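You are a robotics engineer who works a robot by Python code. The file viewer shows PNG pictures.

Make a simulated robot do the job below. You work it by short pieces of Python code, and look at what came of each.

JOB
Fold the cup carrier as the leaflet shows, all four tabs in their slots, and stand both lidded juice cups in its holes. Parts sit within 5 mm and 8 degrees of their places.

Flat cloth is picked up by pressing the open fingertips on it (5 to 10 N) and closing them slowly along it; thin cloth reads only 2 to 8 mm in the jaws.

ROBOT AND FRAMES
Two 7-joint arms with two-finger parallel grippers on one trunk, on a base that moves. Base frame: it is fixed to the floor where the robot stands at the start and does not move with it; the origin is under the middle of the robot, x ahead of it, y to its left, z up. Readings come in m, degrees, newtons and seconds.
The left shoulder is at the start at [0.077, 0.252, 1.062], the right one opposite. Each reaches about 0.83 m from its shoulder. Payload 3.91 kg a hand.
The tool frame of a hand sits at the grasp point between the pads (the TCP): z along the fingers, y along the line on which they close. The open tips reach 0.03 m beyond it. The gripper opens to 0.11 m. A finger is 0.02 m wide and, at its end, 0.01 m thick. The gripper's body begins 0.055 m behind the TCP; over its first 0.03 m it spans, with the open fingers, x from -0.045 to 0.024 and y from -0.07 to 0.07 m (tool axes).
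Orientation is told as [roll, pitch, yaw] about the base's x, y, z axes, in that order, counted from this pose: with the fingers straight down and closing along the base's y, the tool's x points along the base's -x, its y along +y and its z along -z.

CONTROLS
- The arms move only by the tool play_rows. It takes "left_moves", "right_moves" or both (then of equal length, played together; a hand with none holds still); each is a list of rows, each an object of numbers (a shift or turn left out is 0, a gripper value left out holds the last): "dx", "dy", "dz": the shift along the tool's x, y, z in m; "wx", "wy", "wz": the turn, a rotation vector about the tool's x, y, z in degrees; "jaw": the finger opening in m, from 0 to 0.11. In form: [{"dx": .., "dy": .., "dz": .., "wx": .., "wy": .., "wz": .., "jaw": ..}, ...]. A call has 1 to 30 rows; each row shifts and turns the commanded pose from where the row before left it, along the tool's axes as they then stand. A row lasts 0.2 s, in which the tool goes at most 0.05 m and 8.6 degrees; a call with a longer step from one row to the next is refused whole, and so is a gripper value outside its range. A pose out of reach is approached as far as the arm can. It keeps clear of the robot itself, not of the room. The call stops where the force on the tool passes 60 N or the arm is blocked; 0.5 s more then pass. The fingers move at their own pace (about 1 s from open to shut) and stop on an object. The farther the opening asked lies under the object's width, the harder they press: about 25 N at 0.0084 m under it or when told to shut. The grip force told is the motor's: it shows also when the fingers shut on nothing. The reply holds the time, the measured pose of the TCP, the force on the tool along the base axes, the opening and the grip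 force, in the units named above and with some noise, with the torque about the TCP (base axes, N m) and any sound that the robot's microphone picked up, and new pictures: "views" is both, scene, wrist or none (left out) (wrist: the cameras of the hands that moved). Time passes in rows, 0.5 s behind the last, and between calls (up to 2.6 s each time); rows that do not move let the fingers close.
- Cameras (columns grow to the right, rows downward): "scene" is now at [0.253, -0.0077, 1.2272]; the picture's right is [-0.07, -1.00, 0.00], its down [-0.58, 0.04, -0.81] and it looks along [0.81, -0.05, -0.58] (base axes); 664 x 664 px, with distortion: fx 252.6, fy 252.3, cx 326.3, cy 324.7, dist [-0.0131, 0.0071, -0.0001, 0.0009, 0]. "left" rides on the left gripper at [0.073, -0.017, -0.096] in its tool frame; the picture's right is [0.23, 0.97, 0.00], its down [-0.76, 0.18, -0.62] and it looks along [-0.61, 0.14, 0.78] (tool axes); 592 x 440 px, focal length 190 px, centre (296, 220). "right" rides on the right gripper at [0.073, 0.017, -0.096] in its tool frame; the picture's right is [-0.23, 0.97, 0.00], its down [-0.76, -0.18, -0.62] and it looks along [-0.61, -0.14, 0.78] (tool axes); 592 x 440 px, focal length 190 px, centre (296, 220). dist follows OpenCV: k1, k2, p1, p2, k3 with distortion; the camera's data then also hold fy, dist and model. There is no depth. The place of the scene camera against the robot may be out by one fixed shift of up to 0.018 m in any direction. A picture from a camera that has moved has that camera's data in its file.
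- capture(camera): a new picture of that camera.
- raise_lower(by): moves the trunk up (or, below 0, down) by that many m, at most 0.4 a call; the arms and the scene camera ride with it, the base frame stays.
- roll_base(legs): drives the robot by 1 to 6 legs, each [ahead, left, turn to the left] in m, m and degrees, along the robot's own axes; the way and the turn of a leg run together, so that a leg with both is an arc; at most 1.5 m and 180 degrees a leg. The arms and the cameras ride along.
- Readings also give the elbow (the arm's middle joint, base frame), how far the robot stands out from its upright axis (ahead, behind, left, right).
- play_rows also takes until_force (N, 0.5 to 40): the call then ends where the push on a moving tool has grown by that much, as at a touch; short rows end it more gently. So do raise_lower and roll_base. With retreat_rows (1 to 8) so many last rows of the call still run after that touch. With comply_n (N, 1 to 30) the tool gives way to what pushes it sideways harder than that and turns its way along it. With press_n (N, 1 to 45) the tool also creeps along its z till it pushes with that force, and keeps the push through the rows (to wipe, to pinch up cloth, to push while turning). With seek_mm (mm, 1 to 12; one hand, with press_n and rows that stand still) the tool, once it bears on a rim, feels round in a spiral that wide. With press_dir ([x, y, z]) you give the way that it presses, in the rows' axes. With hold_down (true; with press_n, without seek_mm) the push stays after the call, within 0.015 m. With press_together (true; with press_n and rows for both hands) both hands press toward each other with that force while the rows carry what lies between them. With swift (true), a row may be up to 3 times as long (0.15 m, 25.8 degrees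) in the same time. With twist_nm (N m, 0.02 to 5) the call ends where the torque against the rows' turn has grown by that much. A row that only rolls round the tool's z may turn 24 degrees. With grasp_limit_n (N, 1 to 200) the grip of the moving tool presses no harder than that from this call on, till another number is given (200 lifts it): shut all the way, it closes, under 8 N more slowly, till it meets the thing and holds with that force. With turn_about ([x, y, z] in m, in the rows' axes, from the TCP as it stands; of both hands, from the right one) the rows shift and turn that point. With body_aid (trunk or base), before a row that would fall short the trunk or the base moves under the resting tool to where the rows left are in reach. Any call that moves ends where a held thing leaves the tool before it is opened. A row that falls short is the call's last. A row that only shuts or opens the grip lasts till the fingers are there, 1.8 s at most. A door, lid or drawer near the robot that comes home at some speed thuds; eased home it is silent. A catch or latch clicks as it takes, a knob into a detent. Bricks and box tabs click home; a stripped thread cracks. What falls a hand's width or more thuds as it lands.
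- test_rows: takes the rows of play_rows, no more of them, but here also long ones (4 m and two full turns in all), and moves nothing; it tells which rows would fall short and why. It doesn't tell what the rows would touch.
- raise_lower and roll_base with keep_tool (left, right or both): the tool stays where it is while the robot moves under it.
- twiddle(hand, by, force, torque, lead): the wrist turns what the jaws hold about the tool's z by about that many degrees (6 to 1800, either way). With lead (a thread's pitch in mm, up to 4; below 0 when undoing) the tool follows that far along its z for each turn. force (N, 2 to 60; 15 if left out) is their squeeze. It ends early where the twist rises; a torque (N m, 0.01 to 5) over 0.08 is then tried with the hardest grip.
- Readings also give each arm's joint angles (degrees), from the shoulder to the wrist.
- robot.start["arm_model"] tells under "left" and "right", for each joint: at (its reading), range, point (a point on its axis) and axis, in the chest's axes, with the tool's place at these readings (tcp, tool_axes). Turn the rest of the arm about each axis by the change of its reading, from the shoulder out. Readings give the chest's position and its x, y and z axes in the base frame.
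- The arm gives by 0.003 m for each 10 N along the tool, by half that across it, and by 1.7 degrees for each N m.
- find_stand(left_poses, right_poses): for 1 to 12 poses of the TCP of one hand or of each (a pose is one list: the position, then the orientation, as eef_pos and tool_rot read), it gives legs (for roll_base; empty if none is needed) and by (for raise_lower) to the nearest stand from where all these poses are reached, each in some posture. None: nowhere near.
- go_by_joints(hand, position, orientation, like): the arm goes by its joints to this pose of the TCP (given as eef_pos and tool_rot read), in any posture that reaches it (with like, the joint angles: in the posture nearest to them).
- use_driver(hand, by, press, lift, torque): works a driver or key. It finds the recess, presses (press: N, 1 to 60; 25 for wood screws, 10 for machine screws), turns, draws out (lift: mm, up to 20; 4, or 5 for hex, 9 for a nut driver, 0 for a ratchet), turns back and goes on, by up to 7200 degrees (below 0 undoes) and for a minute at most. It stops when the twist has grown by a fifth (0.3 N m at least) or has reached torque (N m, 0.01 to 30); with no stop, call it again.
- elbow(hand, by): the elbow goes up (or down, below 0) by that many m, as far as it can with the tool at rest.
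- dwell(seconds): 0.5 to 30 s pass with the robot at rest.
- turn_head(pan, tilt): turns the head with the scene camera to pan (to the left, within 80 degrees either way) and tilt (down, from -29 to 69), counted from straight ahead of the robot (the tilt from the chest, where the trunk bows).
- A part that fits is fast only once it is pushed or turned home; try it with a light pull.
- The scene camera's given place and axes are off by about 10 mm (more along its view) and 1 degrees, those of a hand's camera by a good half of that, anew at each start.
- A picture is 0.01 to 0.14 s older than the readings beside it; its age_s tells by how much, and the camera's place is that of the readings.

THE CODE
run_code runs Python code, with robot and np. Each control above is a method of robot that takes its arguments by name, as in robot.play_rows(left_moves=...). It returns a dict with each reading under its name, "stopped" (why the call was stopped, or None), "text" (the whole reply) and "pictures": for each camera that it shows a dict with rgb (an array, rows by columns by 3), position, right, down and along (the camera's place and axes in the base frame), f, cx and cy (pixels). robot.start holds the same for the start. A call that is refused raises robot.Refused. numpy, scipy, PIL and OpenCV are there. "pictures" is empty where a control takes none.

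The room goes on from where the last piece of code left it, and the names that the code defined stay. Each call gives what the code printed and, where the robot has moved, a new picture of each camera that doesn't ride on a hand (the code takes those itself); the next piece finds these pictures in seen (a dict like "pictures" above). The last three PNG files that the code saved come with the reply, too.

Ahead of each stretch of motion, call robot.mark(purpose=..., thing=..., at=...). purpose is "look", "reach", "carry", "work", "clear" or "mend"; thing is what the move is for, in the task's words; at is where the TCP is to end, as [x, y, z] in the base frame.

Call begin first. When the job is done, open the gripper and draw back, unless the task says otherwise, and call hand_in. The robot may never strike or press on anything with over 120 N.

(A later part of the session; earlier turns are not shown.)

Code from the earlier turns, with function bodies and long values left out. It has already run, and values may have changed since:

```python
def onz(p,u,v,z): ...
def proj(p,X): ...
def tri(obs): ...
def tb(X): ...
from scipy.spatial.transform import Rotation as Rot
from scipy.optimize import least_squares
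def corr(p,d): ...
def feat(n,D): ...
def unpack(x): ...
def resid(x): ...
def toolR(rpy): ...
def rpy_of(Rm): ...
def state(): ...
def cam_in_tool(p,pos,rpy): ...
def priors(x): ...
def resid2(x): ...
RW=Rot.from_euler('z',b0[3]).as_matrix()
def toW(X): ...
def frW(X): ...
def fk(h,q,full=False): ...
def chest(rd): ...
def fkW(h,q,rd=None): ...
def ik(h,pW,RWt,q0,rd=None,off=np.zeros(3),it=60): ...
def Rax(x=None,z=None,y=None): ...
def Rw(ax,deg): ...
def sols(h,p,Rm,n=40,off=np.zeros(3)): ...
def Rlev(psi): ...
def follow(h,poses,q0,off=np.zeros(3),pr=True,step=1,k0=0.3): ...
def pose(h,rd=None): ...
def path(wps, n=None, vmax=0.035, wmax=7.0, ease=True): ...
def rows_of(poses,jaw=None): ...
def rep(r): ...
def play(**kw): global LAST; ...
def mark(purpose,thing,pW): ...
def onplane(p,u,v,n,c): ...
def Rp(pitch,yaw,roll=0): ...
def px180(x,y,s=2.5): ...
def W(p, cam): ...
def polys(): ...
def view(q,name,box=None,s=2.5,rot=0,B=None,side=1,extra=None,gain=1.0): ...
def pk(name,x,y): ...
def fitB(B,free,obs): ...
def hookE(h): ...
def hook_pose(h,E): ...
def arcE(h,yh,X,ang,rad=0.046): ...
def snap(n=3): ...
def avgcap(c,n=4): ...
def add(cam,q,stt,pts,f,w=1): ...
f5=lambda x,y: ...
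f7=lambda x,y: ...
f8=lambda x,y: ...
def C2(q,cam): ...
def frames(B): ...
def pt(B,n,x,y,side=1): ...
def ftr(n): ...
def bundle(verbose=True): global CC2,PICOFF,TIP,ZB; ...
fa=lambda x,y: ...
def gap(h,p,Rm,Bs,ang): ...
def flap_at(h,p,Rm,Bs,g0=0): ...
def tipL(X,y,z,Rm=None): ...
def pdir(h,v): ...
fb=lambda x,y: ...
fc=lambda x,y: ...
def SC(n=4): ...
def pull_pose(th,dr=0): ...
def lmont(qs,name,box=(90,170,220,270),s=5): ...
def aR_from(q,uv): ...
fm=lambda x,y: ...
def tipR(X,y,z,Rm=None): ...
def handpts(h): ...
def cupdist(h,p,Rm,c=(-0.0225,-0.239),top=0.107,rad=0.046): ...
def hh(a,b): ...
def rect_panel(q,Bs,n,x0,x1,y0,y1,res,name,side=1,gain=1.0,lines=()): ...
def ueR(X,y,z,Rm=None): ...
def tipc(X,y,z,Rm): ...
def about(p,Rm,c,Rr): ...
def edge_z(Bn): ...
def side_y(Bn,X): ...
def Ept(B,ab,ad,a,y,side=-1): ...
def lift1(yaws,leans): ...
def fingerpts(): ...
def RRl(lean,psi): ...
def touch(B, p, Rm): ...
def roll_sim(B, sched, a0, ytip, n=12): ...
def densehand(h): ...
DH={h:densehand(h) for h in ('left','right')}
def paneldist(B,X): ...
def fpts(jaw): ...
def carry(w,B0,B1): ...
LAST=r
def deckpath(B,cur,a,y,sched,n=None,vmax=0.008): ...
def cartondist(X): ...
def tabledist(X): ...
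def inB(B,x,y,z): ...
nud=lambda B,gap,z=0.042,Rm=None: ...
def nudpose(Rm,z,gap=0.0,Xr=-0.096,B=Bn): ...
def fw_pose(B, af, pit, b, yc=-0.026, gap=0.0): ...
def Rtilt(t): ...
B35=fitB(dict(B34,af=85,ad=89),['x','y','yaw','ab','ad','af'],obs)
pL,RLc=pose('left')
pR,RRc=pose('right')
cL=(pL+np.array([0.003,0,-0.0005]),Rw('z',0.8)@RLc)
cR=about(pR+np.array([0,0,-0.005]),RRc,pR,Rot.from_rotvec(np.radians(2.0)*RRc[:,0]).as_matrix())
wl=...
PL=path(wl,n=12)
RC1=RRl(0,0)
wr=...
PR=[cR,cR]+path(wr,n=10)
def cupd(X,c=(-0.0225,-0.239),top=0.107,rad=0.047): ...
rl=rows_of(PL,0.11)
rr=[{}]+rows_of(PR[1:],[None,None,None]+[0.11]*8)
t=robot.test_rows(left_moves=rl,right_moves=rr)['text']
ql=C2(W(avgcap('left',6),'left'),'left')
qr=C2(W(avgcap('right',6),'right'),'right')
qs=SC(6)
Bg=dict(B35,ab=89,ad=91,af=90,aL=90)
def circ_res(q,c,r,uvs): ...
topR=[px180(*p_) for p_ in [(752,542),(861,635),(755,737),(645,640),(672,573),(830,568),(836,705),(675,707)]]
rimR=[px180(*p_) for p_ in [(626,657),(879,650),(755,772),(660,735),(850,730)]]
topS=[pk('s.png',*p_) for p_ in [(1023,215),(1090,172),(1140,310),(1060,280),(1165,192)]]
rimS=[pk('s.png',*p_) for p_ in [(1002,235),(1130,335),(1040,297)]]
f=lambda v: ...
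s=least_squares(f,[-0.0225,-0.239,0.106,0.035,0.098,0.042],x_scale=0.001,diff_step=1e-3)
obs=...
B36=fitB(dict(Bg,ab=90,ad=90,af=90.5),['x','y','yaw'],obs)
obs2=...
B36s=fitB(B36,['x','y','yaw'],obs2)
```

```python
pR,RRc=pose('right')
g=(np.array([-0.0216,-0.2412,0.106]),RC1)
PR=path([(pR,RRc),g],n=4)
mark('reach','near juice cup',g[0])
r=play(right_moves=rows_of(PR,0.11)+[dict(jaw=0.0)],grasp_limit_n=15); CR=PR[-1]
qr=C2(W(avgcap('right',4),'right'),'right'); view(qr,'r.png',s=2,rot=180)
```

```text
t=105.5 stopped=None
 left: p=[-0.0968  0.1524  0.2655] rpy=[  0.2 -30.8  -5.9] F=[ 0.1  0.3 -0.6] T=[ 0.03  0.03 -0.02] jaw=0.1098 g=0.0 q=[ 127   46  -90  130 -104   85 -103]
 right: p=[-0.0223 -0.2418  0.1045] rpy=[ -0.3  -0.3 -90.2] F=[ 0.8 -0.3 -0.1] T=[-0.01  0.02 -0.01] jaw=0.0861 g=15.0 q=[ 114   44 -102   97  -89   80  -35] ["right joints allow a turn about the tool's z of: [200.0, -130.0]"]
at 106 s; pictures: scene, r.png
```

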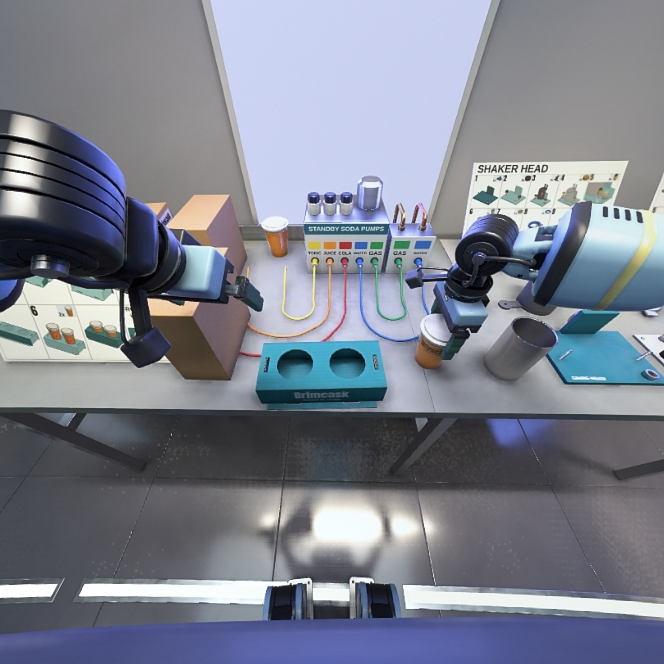

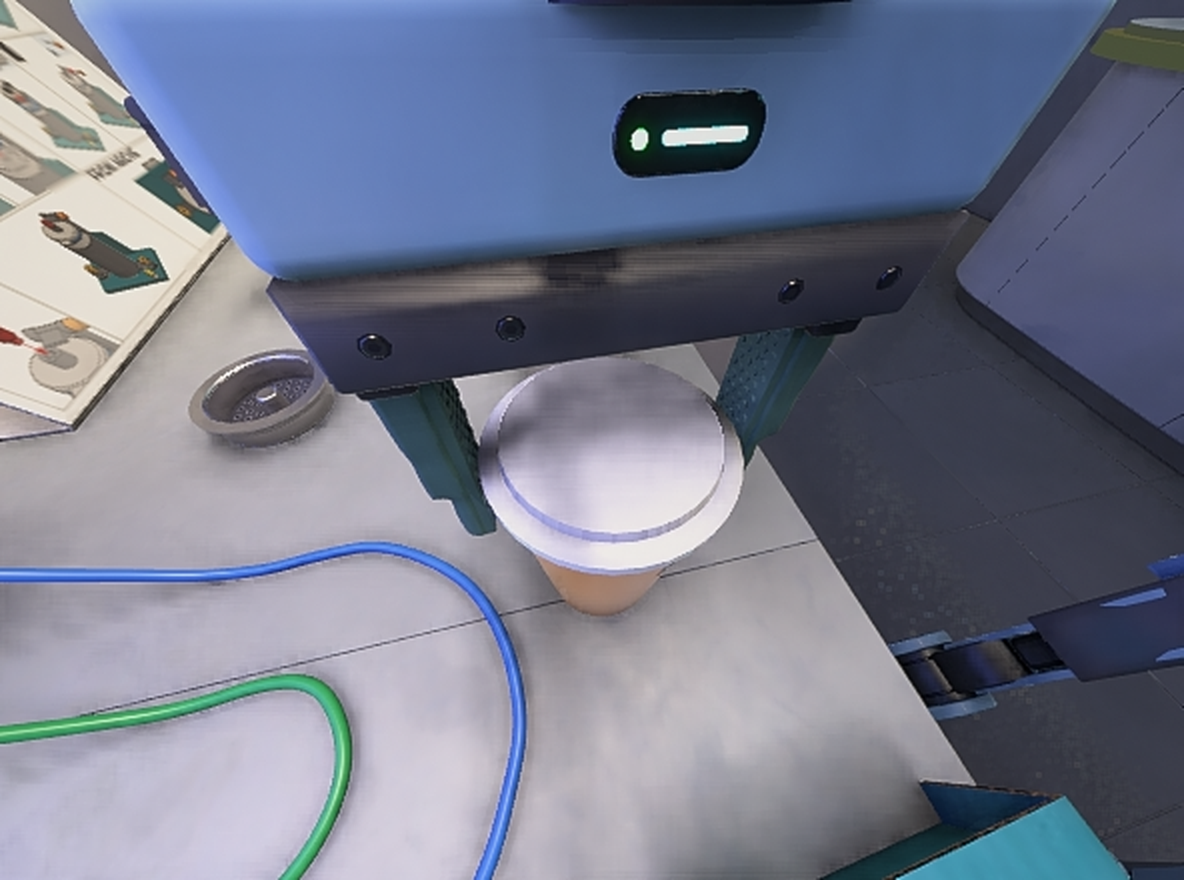

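```python
from scipy.spatial import cKDTree
def hh2(a,b,ja=0.11,jb=0.09): return round(float(cKDTree(a[0]+np.r_[DH['left'],fpts(ja)]@a[1].T).query(b[0]+np.r_[DH['right'],fpts(jb)]@b[1].T)[0].min()),3)
pR,RRc=pose('right')
wr=[(pR,RRc),(np.array([-0.024,-0.236,0.14]),RC1),(np.array([-0.038,-0.175,0.184]),RC1),(np.array([-0.062,-0.085,0.187]),RC1),(np.array([-0.0705,-0.047,0.179]),RC1)]
PR=path(wr,n=12)
m=min(hh2(pose('left'),w) for w in PR); print(m)
if m>0.015:
    mark('carry','near juice cup',np.array([-0.0705,-0.047,0.107]))
    r=play(right_moves=rows_of(PR)+[{},{}]); CR=PR[-1]
    print(np.array(r['right_mean force'])@RW)
    ql=C2(W(avgcap('left',4),'left'),'left'); qr=C2(W(avgcap('right',4),'right'),'right'); qs=SC(6)
    view(qs,'s.png',box=(240,260,420,420),s=6,B=B36s,side=-1)
    view(ql,'l.png',box=(0,0,330,250),s=4,rot=180)
    view(qr,'r.png',s=2.5,rot=180,B=B36,side=-1)
```

```text
0.028
t=108.6 stopped=None
 left: p=[-0.0966  0.1521  0.2655] rpy=[  0.2 -30.8  -5.9] F=[-0.1 -0.7  0.2] T=[ 0.01 -0.01  0.02] jaw=0.1098 g=0.1 q=[ 127   46  -90  130 -104   85 -103]
 right: p=[-0.07   -0.0472  0.1816] rpy=[  0.1   0.2 -89.7] F=[-0.4  0.2 -3.2] T=[-0.    0.01  0.02] jaw=0.0861 g=14.5 q=[120  19 -96  96 -82  86 -12] ["right joints allow a turn about the tool's z of: [210.0, -160.0]"]
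[ 0.4039 -0.2139 -3.8   ]
at 109 s; pictures: scene, s.png, l.png, r.png
```

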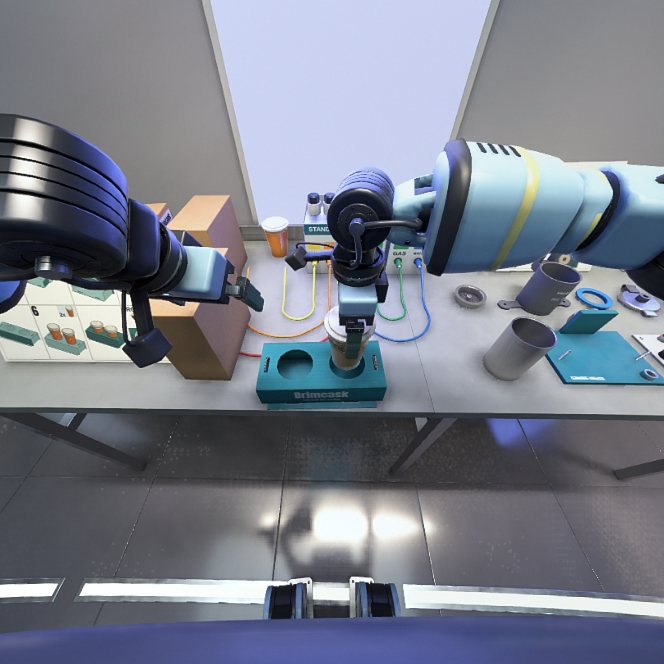

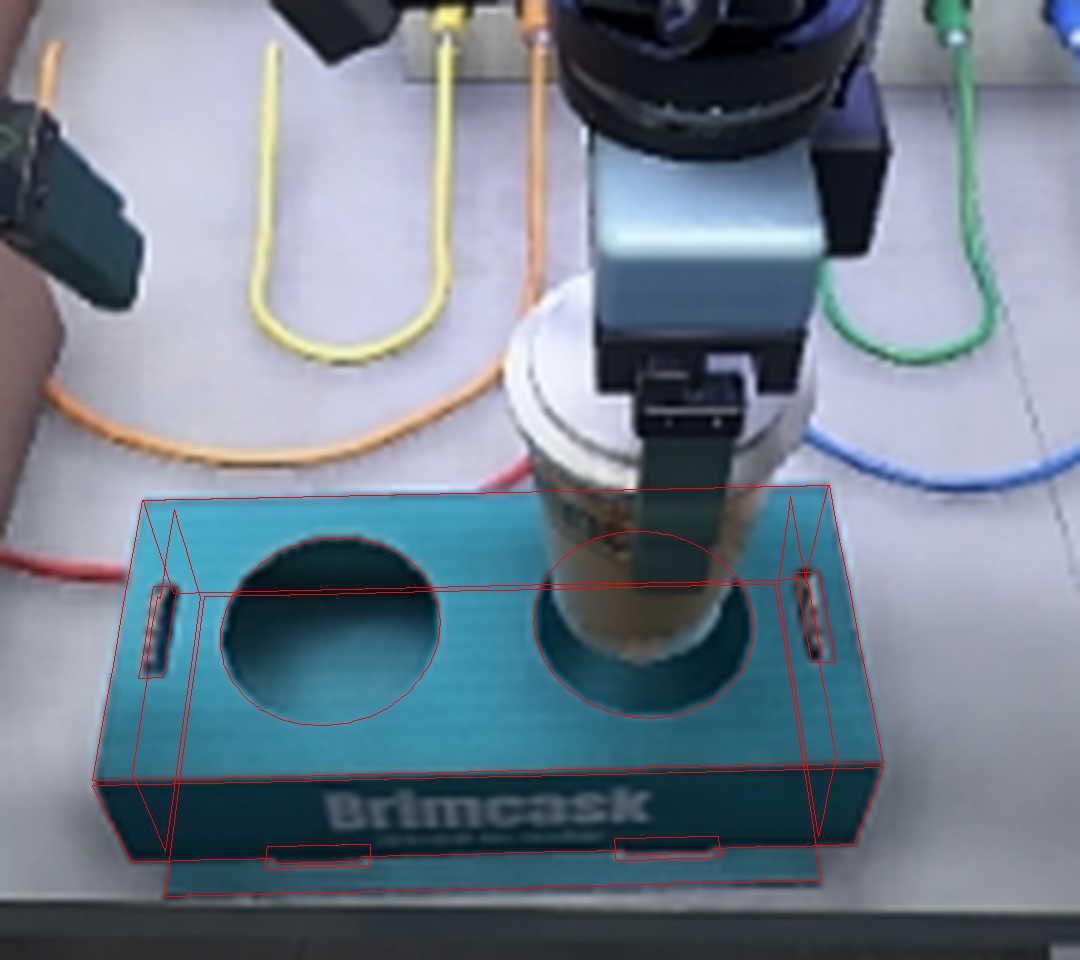

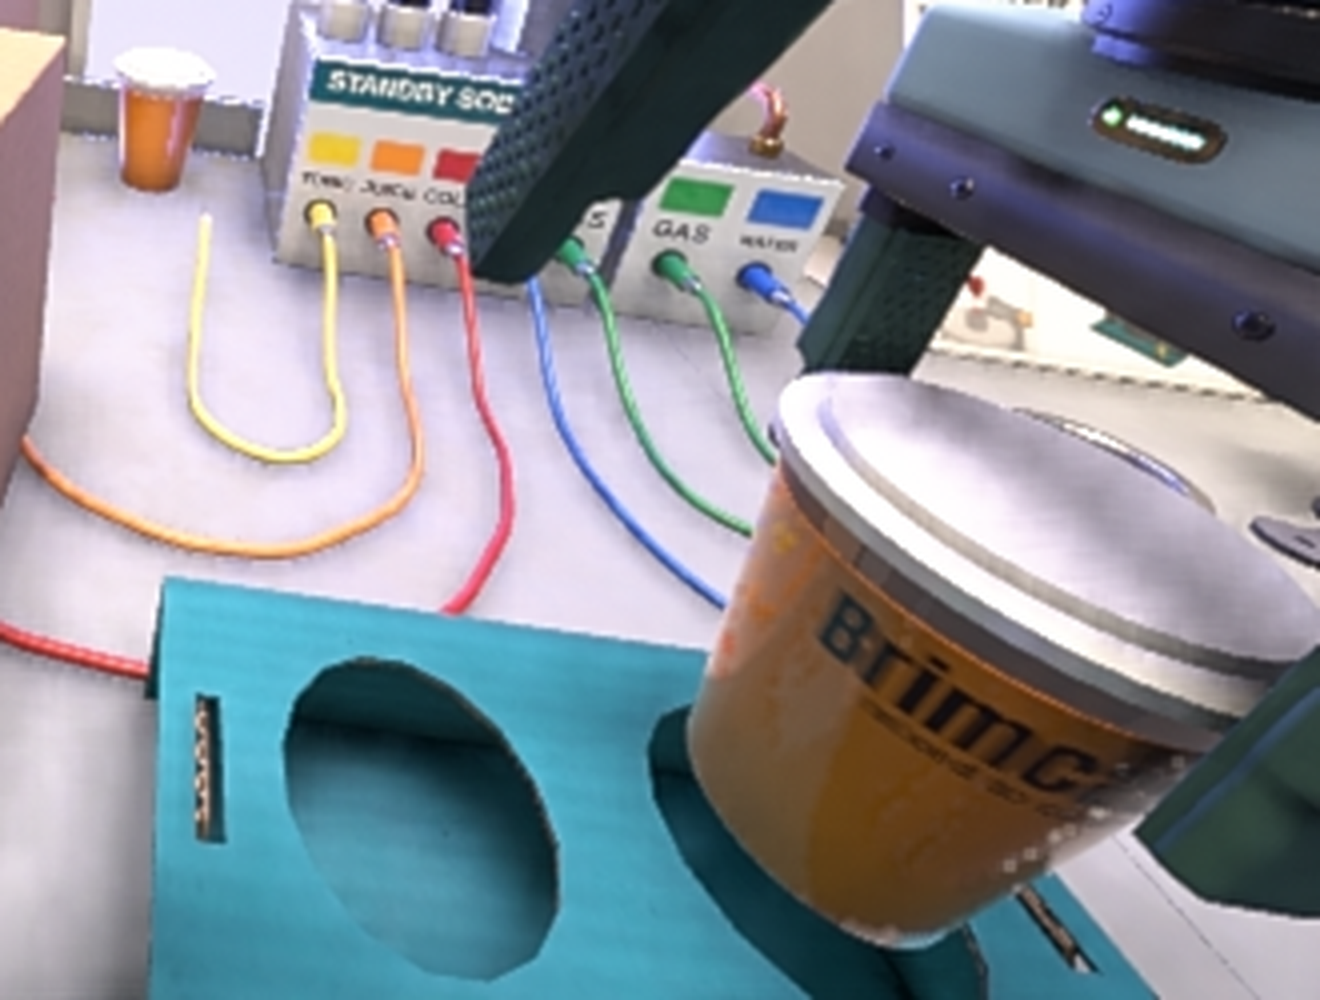

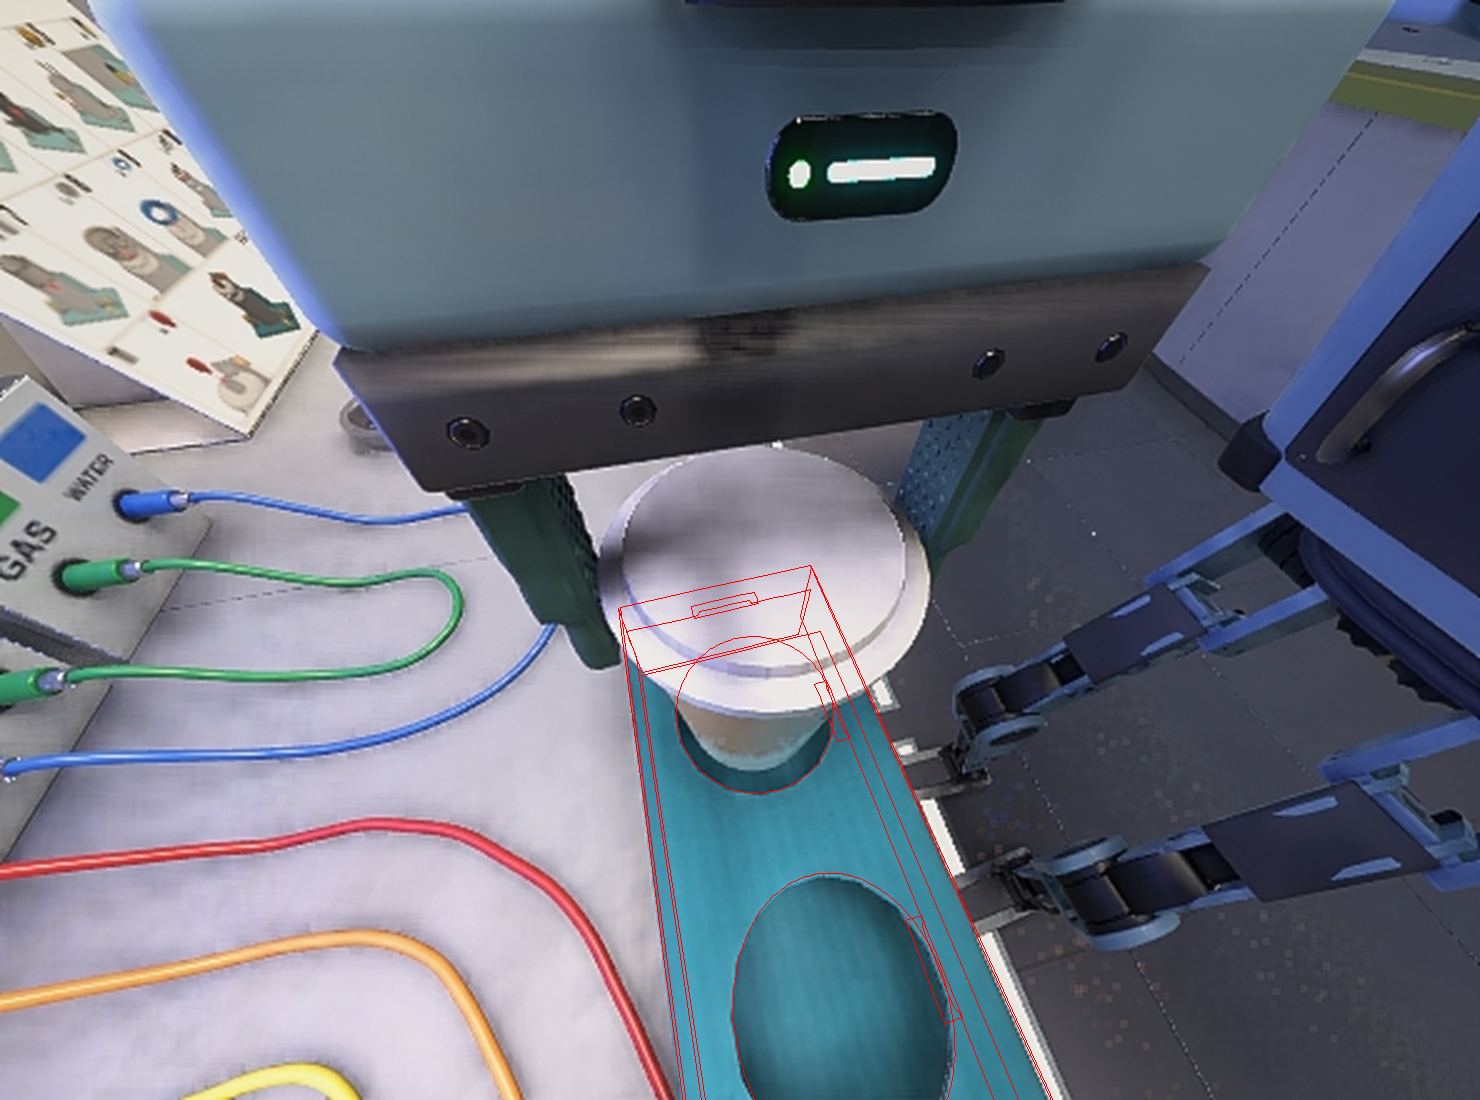

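```python
pR,RRc=pose('right')
a_=(np.array([-0.0708,-0.0472,0.117]),RC1)
PR=path([(pR,RRc),a_],n=5)
mark('carry','near juice cup',np.array([-0.0708,-0.0472,0.107]))
r=play(right_moves=rows_of(PR))
pR,RRc=pose('right')
PR=path([(pR,RRc),(np.array([-0.0708,-0.0472,0.1025]),RRc)],n=6,ease=False)
r=play(right_moves=rows_of(PR),until_force=3.5)
ql=C2(W(avgcap('left',4),'left'),'left'); qr=C2(W(avgcap('right',4),'right'),'right'); qs=SC(6)
view(qs,'s.png',box=(240,260,420,420),s=6,B=B36s,side=-1)
view(ql,'l.png',box=(0,0,330,250),s=4,rot=180)
view(qr,'r.png',s=2.5,rot=180,B=B36,side=-1)
```

```text
t=110.0 stopped=None
 left: p=[-0.0966  0.1524  0.2655] rpy=[  0.  -30.8  -5.9] F=[-0.3  0.5 -0.4] T=[-0.03  0.01  0.02] jaw=0.1098 g=0.0 q=[ 127   46  -90  130 -104   85 -103]
 right: p=[-0.0702 -0.0451  0.1182] rpy=[  0.2   0.1 -90.2] F=[ 0.   0.4 -3.7] T=[-0.02  0.01 -0.01] jaw=0.0861 g=14.5 q=[ 116   18 -101   96  -87   80  -11] ["right joints allow a turn about the tool's z of: [180.0, -160.0]"]
t=111.5 stopped=stopped in row 5 (right hand): the force on the tool changed by as much as was asked; the commanded pose now lies on the row's line, as far along as the tool got
 left: p=[-0.0967  0.1523  0.2653] rpy=[  0.  -30.8  -5.9] F=[1.5 0.1 0.9] T=[ 0.02 -0.01 -0.05] jaw=0.1098 g=0.1 q=[ 127   46  -90  130 -104   85 -103]
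 right: p=[-0.0696 -0.0467  0.1082] rpy=[  0.1   0.1 -90.2] F=[ 0.7  0.4 -2.9] T=[-0.    0.03 -0.01] jaw=0.0861 g=14.9 q=[ 115   18 -101   96  -88   79  -11] ["right joints allow a turn about the tool's z of: [180.0, -160.0]", "stopped in row 5 (right hand): the force on the tool changed by as much as was asked; the commanded pose now lies on the row's line, as far along as the tool got"]
at 112 s; pictures: scene, s.png, l.png, r.png
```

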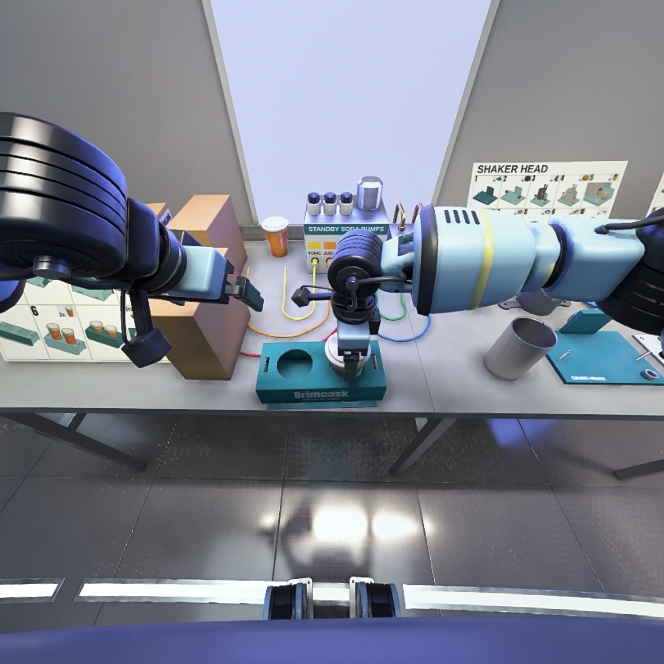

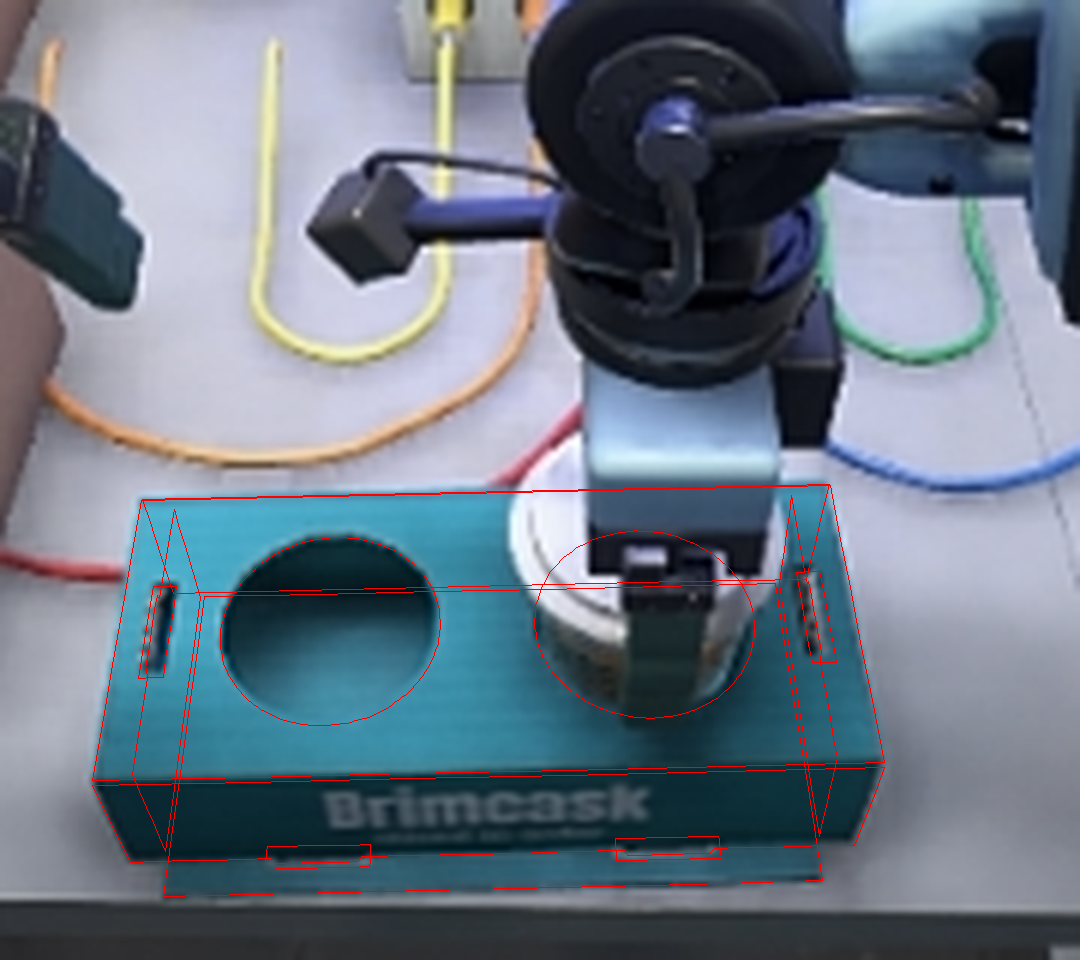

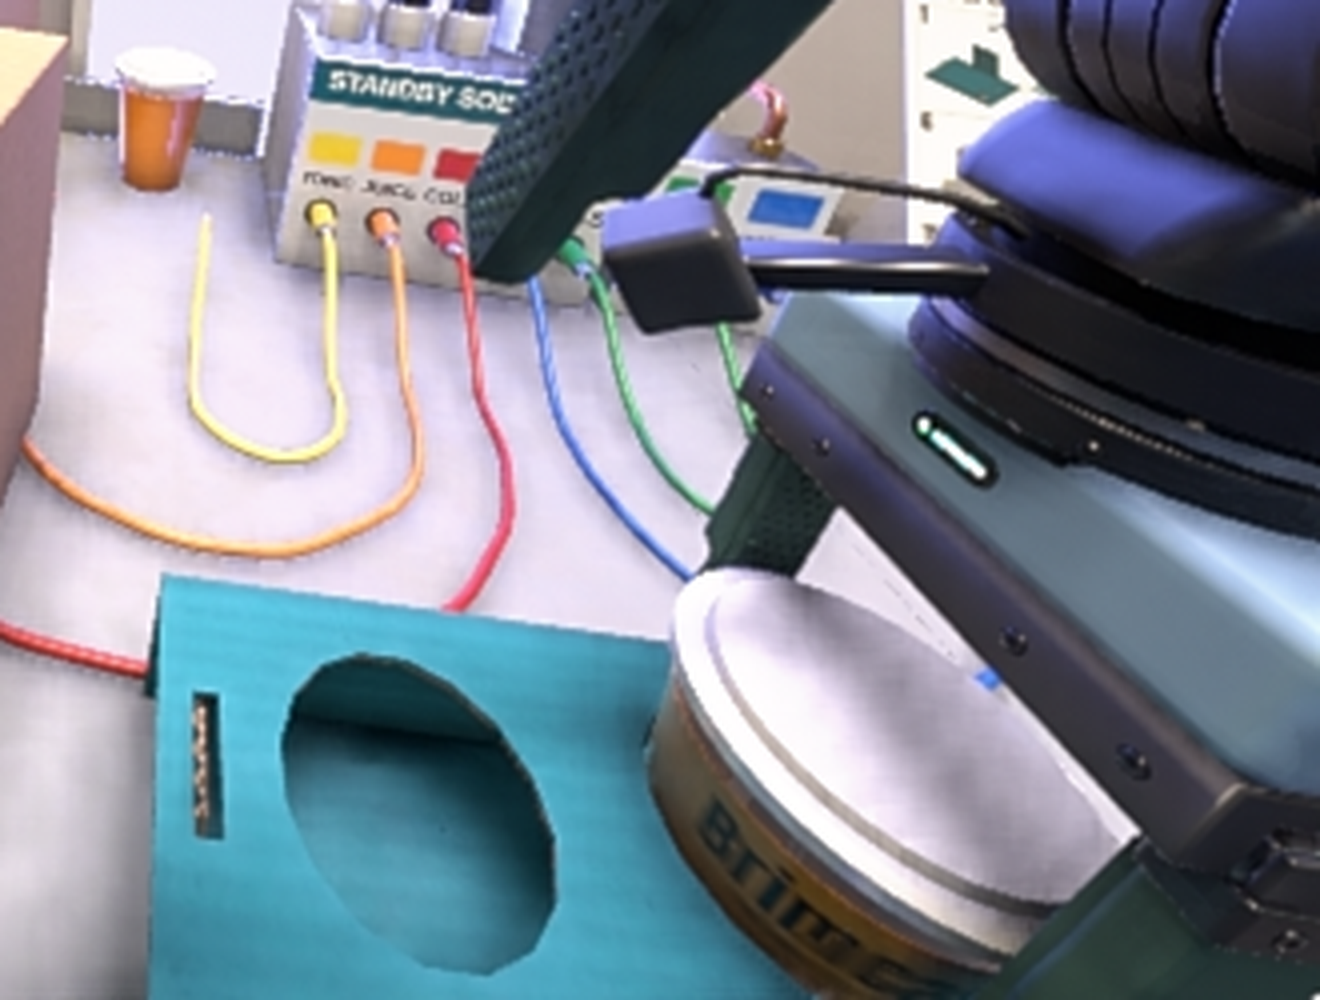

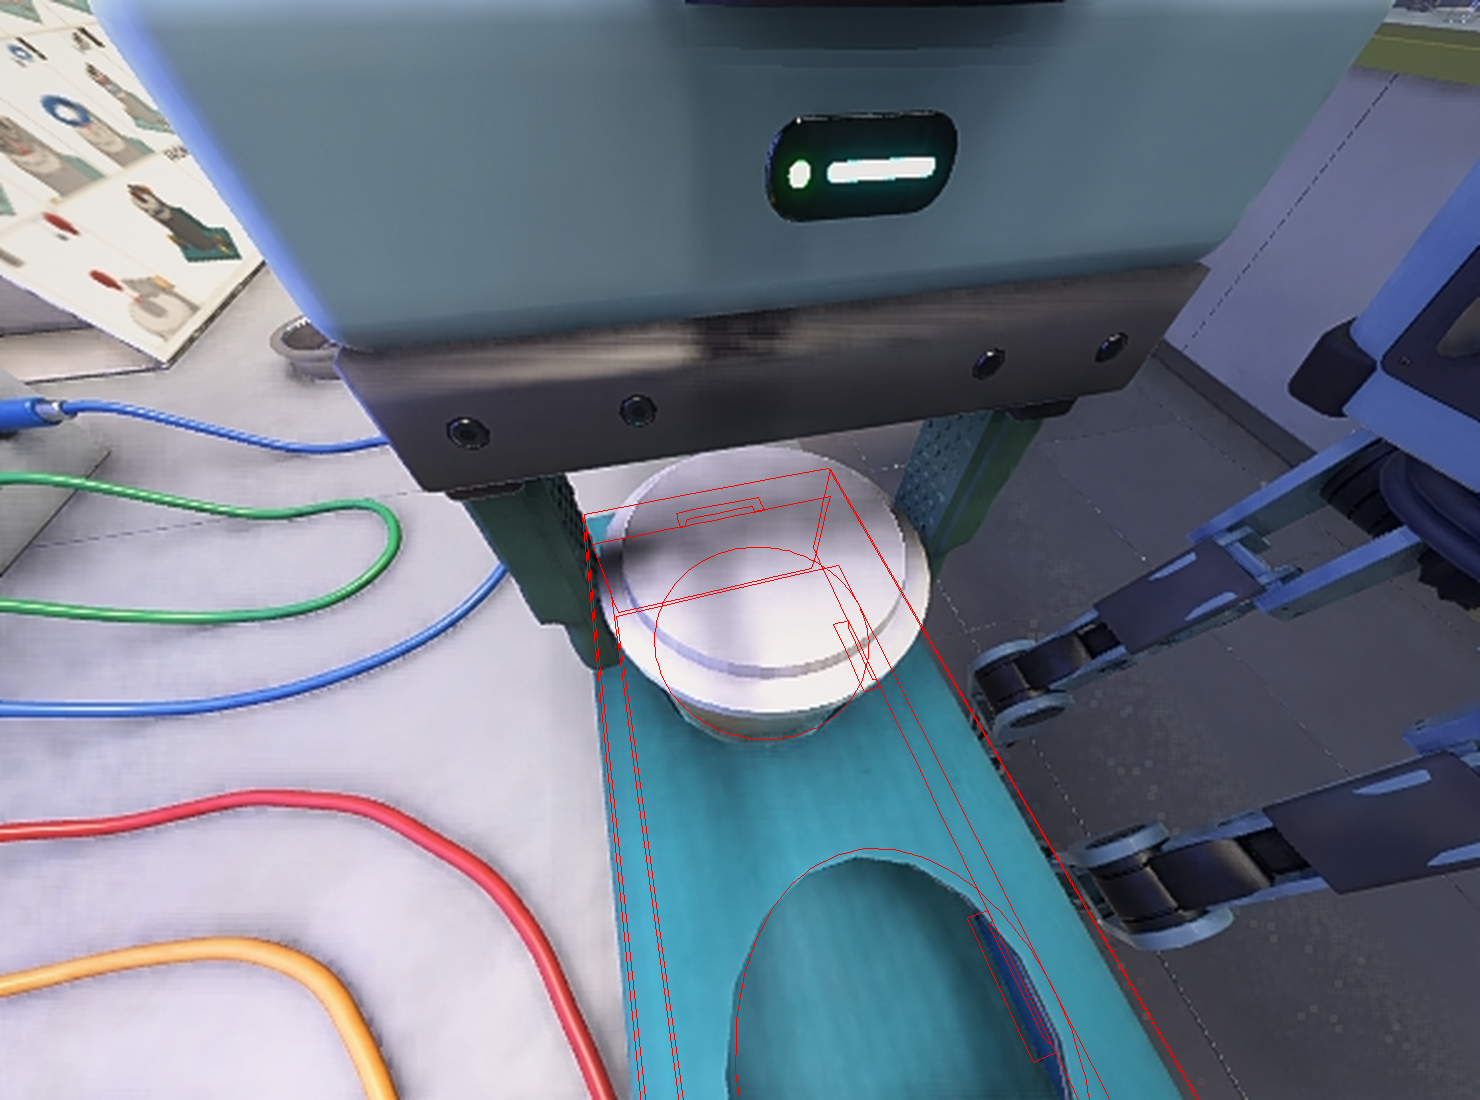

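```python
view(qs,'s.png',s=2)
view(ql,'l.png',box=(220,160,380,290),s=8,rot=180)
view(qs,'s2.png',box=(160,170,400,310),s=5.5)
for n_,uv in dict(wheelL=(290,590),wheelR=(375,590)).items(): print(n_,onz(qs,np.array(uv,float),-0.75).round(3))
for n_,uv in dict(legR=(395,472),legL=(140,468),legRR=(620,476)).items(): print(n_,onz(qs,np.array(uv,float),-0.842).round(3))
print(robot.start['text'][:1500])
def poseB(p,Rm): return [float(v) for v in frW(p)]+[float(v) for v in rpy_of(RW@Rm)]
print(poseB(*pose('left')),LAST['left_eef_pos'],LAST['left_tool_rot'])
for pit in (0,20,35,45):
    print(pit,{k:v for k,v in robot.find_stand(left_poses=[poseB(np.array([0.426,0.165,0.10]),Rp(pit,0)),poseB(np.array([0.41,0.165,0.17]),Rp(pit,0))]).items() if k in('legs','by','text')})
```

```text
Traceback (most recent call last):
  File "code108", line 4, in <module>
    for n_,uv in dict(wheelL=(290,590),wheelR=(375,590)).items(): print(n_,onz(qs,np.array(uv,float),-0.75).round(3))
                                                                           ~~~^^^^^^^^^^^^^^^^^^^^^^^^^^^^^
TypeError: onz() missing 1 required positional argument: 'z'
at 112 s; pictures: s.png, l.png, s2.png
```

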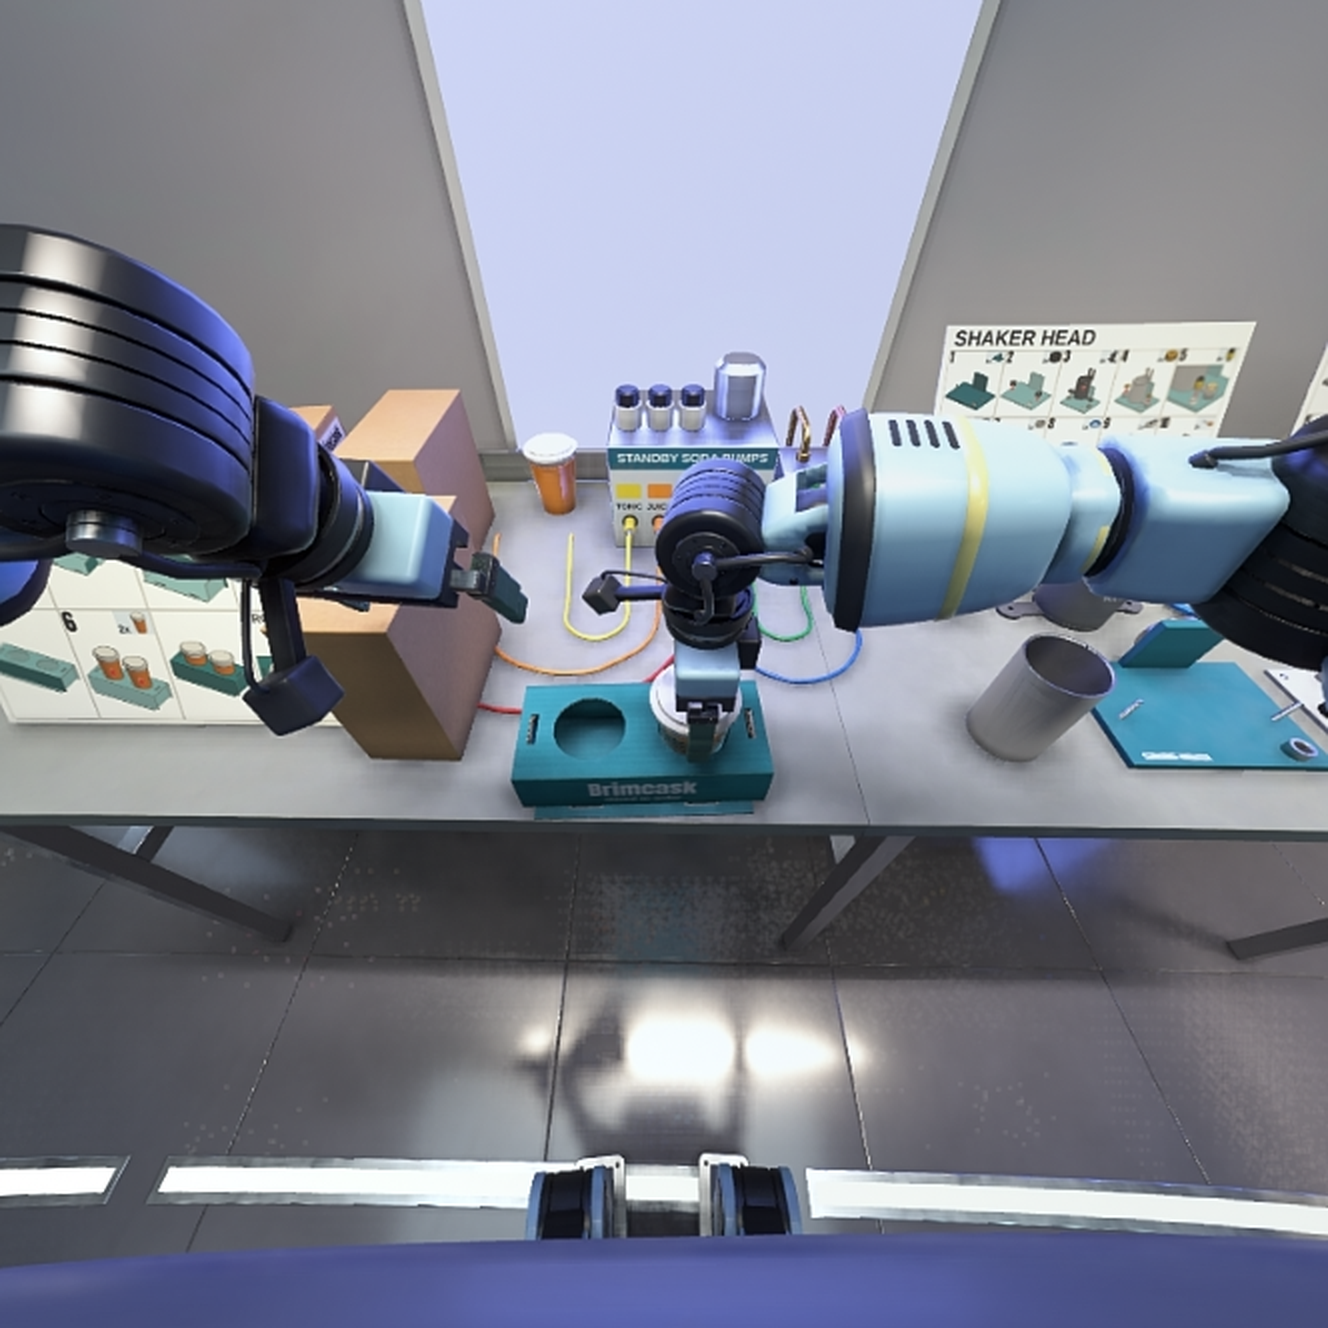

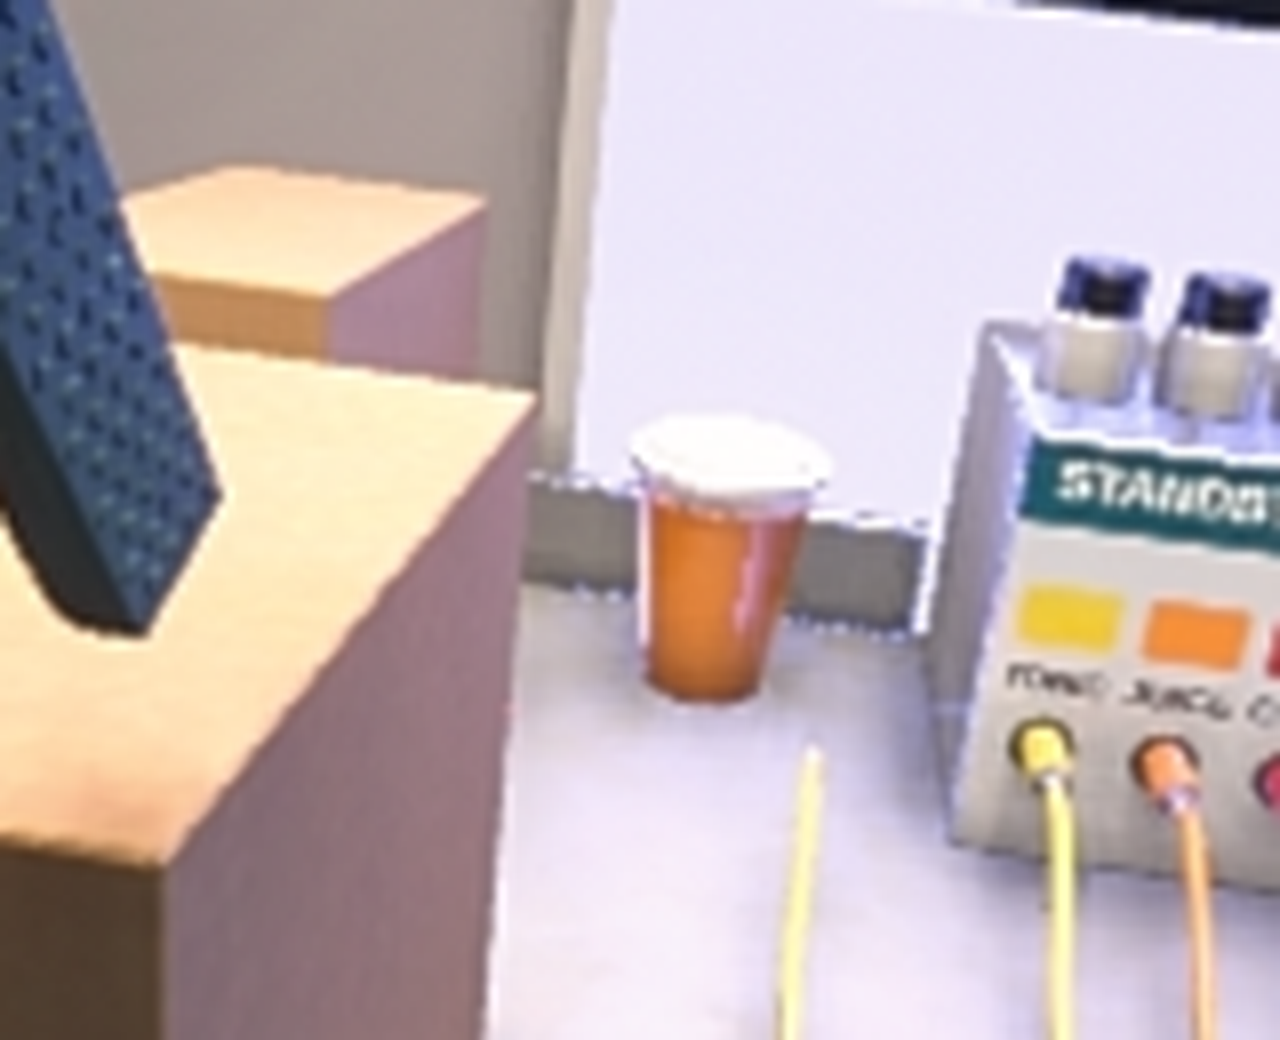

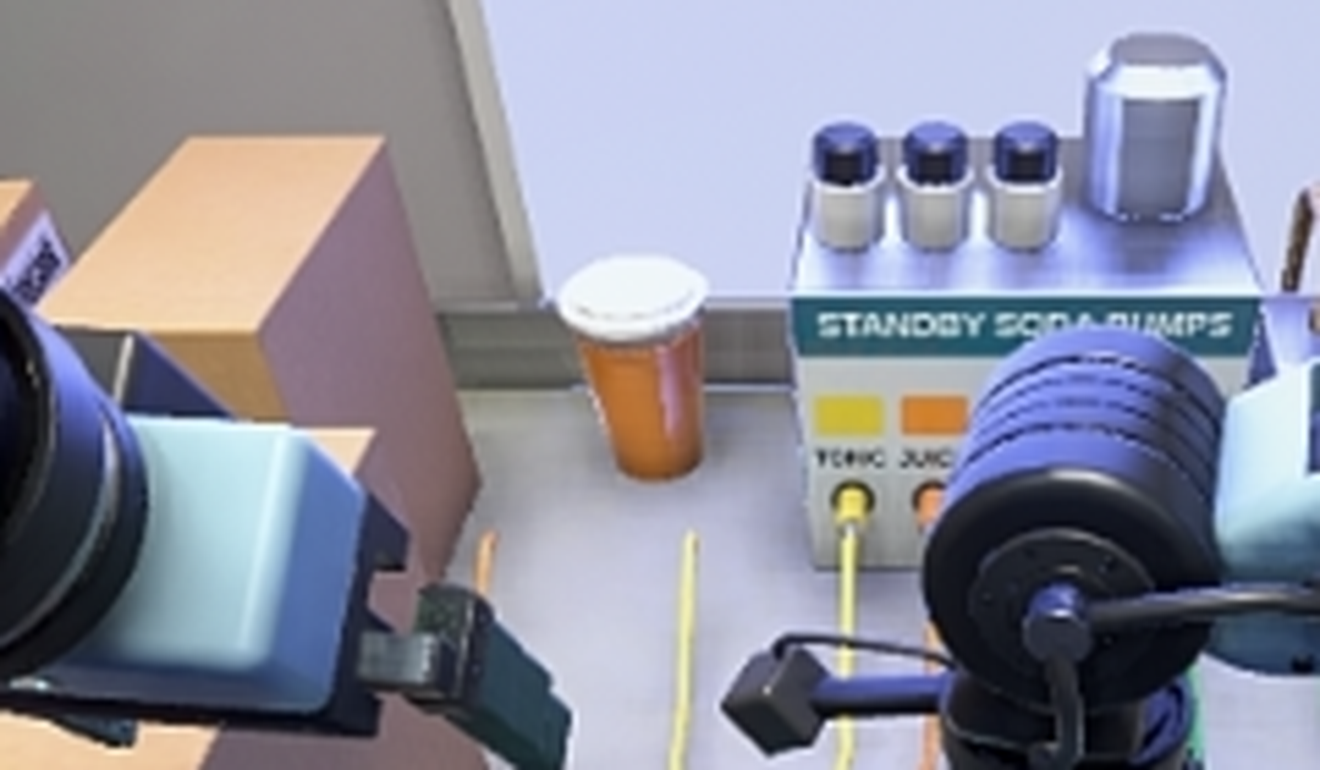

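```python
for n_,uv in dict(wheelL=(290,583),wheelR=(375,583)).items(): print(n_,onz(qs,*uv,-0.75).round(3),onz(qs,*uv,-0.4).round(3))
for n_,uv in dict(legR=(395,474),legL=(142,470),legRR=(620,478)).items(): print(n_,onz(qs,*uv,-0.842).round(3))
print(qs['position'])
print(robot.start['text'][:1500])
def poseB(p,Rm): return [float(v) for v in frW(p)]+[float(v) for v in rpy_of(RW@Rm)]
print(poseB(*pose('left')),LAST['left_eef_pos'],LAST['left_tool_rot'])
for pit in (0,20,35,45):
    print(pit,{k:v for k,v in robot.find_stand(left_poses=[poseB(np.array([0.426,0.165,0.10]),Rp(pit,0)),poseB(np.array([0.41,0.165,0.17]),Rp(pit,0))]).items() if k in('legs','by','text')})
```

```text
wheelL [-0.458  0.123 -0.75 ] [-0.429  0.085 -0.4  ]
wheelR [-0.454 -0.172 -0.75 ] [-0.426 -0.127 -0.4  ]
legR [-0.105 -0.318 -0.842]
legL [-0.102  0.872 -0.842]
legRR [-0.109 -1.337 -0.842]
[-0.353  -0.0121  0.4955]
time: 0.0
left_eef_pos: [0.5341, 0.2543, 1.1001]
left_tool_rot: [0.0, 0.0, -0.1]
left_force: [-0.5, -0.3, -1.0]
left_torque: [0.02, 0.0, 0.01]
left_gripper_width: 0.1099
left_grip_force: 0.1
left_joint angles: [140.4, 40.5, -77.2, 85.6, -76.9, 115.2, -130.3]
left_elbow: [0.3354, 0.4443, 1.1525]
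right_eef_pos: [0.3292, -0.1589, 1.0353]
right_tool_rot: [0.0, 0.0, 0.1]
right_force: [0.4, 0.0, -0.4]
right_torque: [-0.02, -0.01, -0.03]
right_gripper_width: 0.1101
right_grip_force: 0.1
right_joint angles: [123.1, 36.7, -54.7, 132.2, -63.7, 115.2, -78.2]
right_elbow: [0.3571, -0.4296, 1.0868]
trunk travel left (down, up): [-0.325, 0.189]
robot x, y, heading: [-0.0018, 0.0045, -0.1]
stands out: [0.586, 0.311, 0.52, 0.508]
chest position: [0.0605, -0.0002, 1.0723]
chest axes: [[0.8457, 0.0, -0.5337], [0.0, 1.0, 0.0], [0.5337, 0.0, 0.8457]]
head pan, tilt: [-3.8, 35.7]
[0.5765, 0.09550000000000002, 1.1072, 0.0, -30.799999999999994, 32.1] [0.5765, 0.0955, 1.1072] [0.0, -30.8, 32.1]
0 {'text': 'legs: [[0.225, 0.0, 0.0], [0.0, 0.0, -60.0]]\nby: 0.0', 'legs': [[0.225, 0.0, 0.0], [0.0, 0.0, -60.0]], 'by': 0.0}
20 {'text': 'legs: [[0.3, 0.0, 0.0], [0.0, 0.0, -15.0]]\nby: 0.0', 'legs': [[0.3, 0.0, 0.0], [0.0, 0.0, -15.0]], 'by': 0.0}
35 {'text': 'legs: [[0.3, 0.0, 0.0]]\nby: -0.1', 'legs': [[0.3, 0.0, 0.0]], 'by': -0.1}
45 {'text': 'legs: [[0.3, 0.0, 0.0]]\nby: 0.0', 'legs': [[0.3, 0.0, 0.0]], 'by': 0.0}
at 112 s; pictures: scene
```

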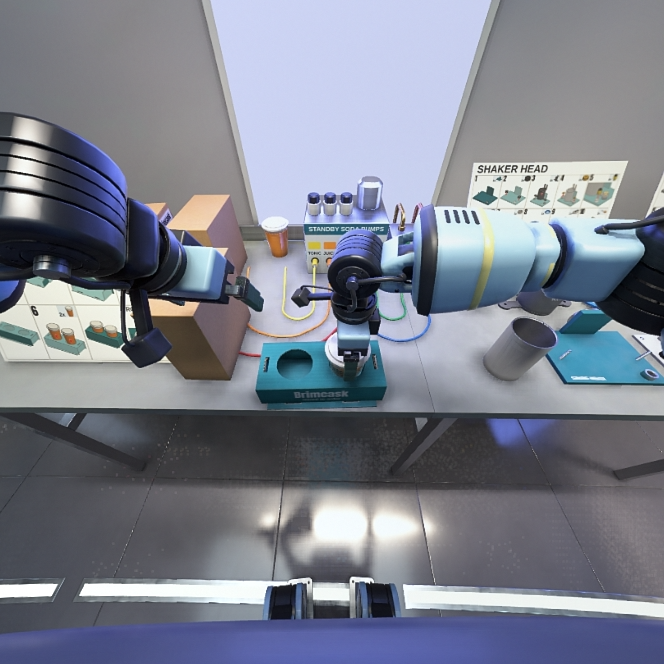

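```python
qr0=dict(qr); qr0['position']=qr['position']+np.array([-0.0004,-0.0005,0.0734])
print('pelvis',tri([(qr,*px180(1345,415)),(qr0,*px180(1265,487))]),tri([(qr,*px180(1290,385)),(qr0,*px180(1220,463))]))
print('knee',tri([(qr,*px180(975,668)),(qr0,*px180(953,700))]),tri([(qr,*px180(1080,860)),(qr0,*px180(1060,872))]))
S2=lambda x,y:pk('s2.png',x,y); Lp=lambda x,y:pk('l.png',x,y)
for n_,a,b in [('rear carton top FR',S2(260,331),Lp(330,297)),('rear carton top BR',S2(385,137),Lp(487,202)),('rear carton top BL',S2(190,138),Lp(232,167)),('front carton top BR',S2(375,430),Lp(537,393)),
               ('pump top FL',S2(791,296),Lp(1030,432)),('pump bottom FL',S2(814,568),Lp(955,845)),('bottle top',S2(846,135),Lp(1108,267)),('lid top',S2(634,287),Lp(732,447))]:
    print(n_,[np.round(v,3) for v in tri([(qs,*a),(ql,*b)])])
print(onz(qs,*S2(634,287),0.107).round(3),onz(ql,*Lp(732,447),0.107).round(3),onz(qs,*S2(658,480),-0.003).round(3),onz(ql,*Lp(700,703),-0.003).round(3))
```

```text
pelvis (array([-0.5664, -0.1584, -0.0104]), [0.0013, 0.0013]) (array([-0.5241, -0.1819,  0.0062]), [0.0025, 0.0025])
knee (array([-0.3193, -0.1069, -0.2288]), [0.0026, 0.0026]) (array([-0.5792,  0.0802, -0.6595]), [0.0051, 0.0051])
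rear carton top FR [array([0.192, 0.274, 0.205]), array([0.001, 0.001])]
rear carton top BR [array([0.386, 0.271, 0.206]), array([0., 0.])]
rear carton top BL [array([0.386, 0.373, 0.206]), array([0.001, 0.001])]
front carton top BR [array([0.111, 0.202, 0.208]), array([0.001, 0.001])]
pump top FL [array([0.301, 0.06 , 0.164]), array([0.001, 0.001])]
pump bottom FL [array([0.295, 0.058, 0.003]), array([0.001, 0.001])]
bottle top [array([0.365, 0.034, 0.214]), array([0., 0.])]
lid top [array([0.418, 0.164, 0.11 ]), array([0.001, 0.001])]
[0.422 0.164 0.107] [0.429 0.164 0.107] [ 0.391  0.162 -0.003] [ 0.397  0.163 -0.003]
at 112 s; pictures: none, as the robot has not moved
```

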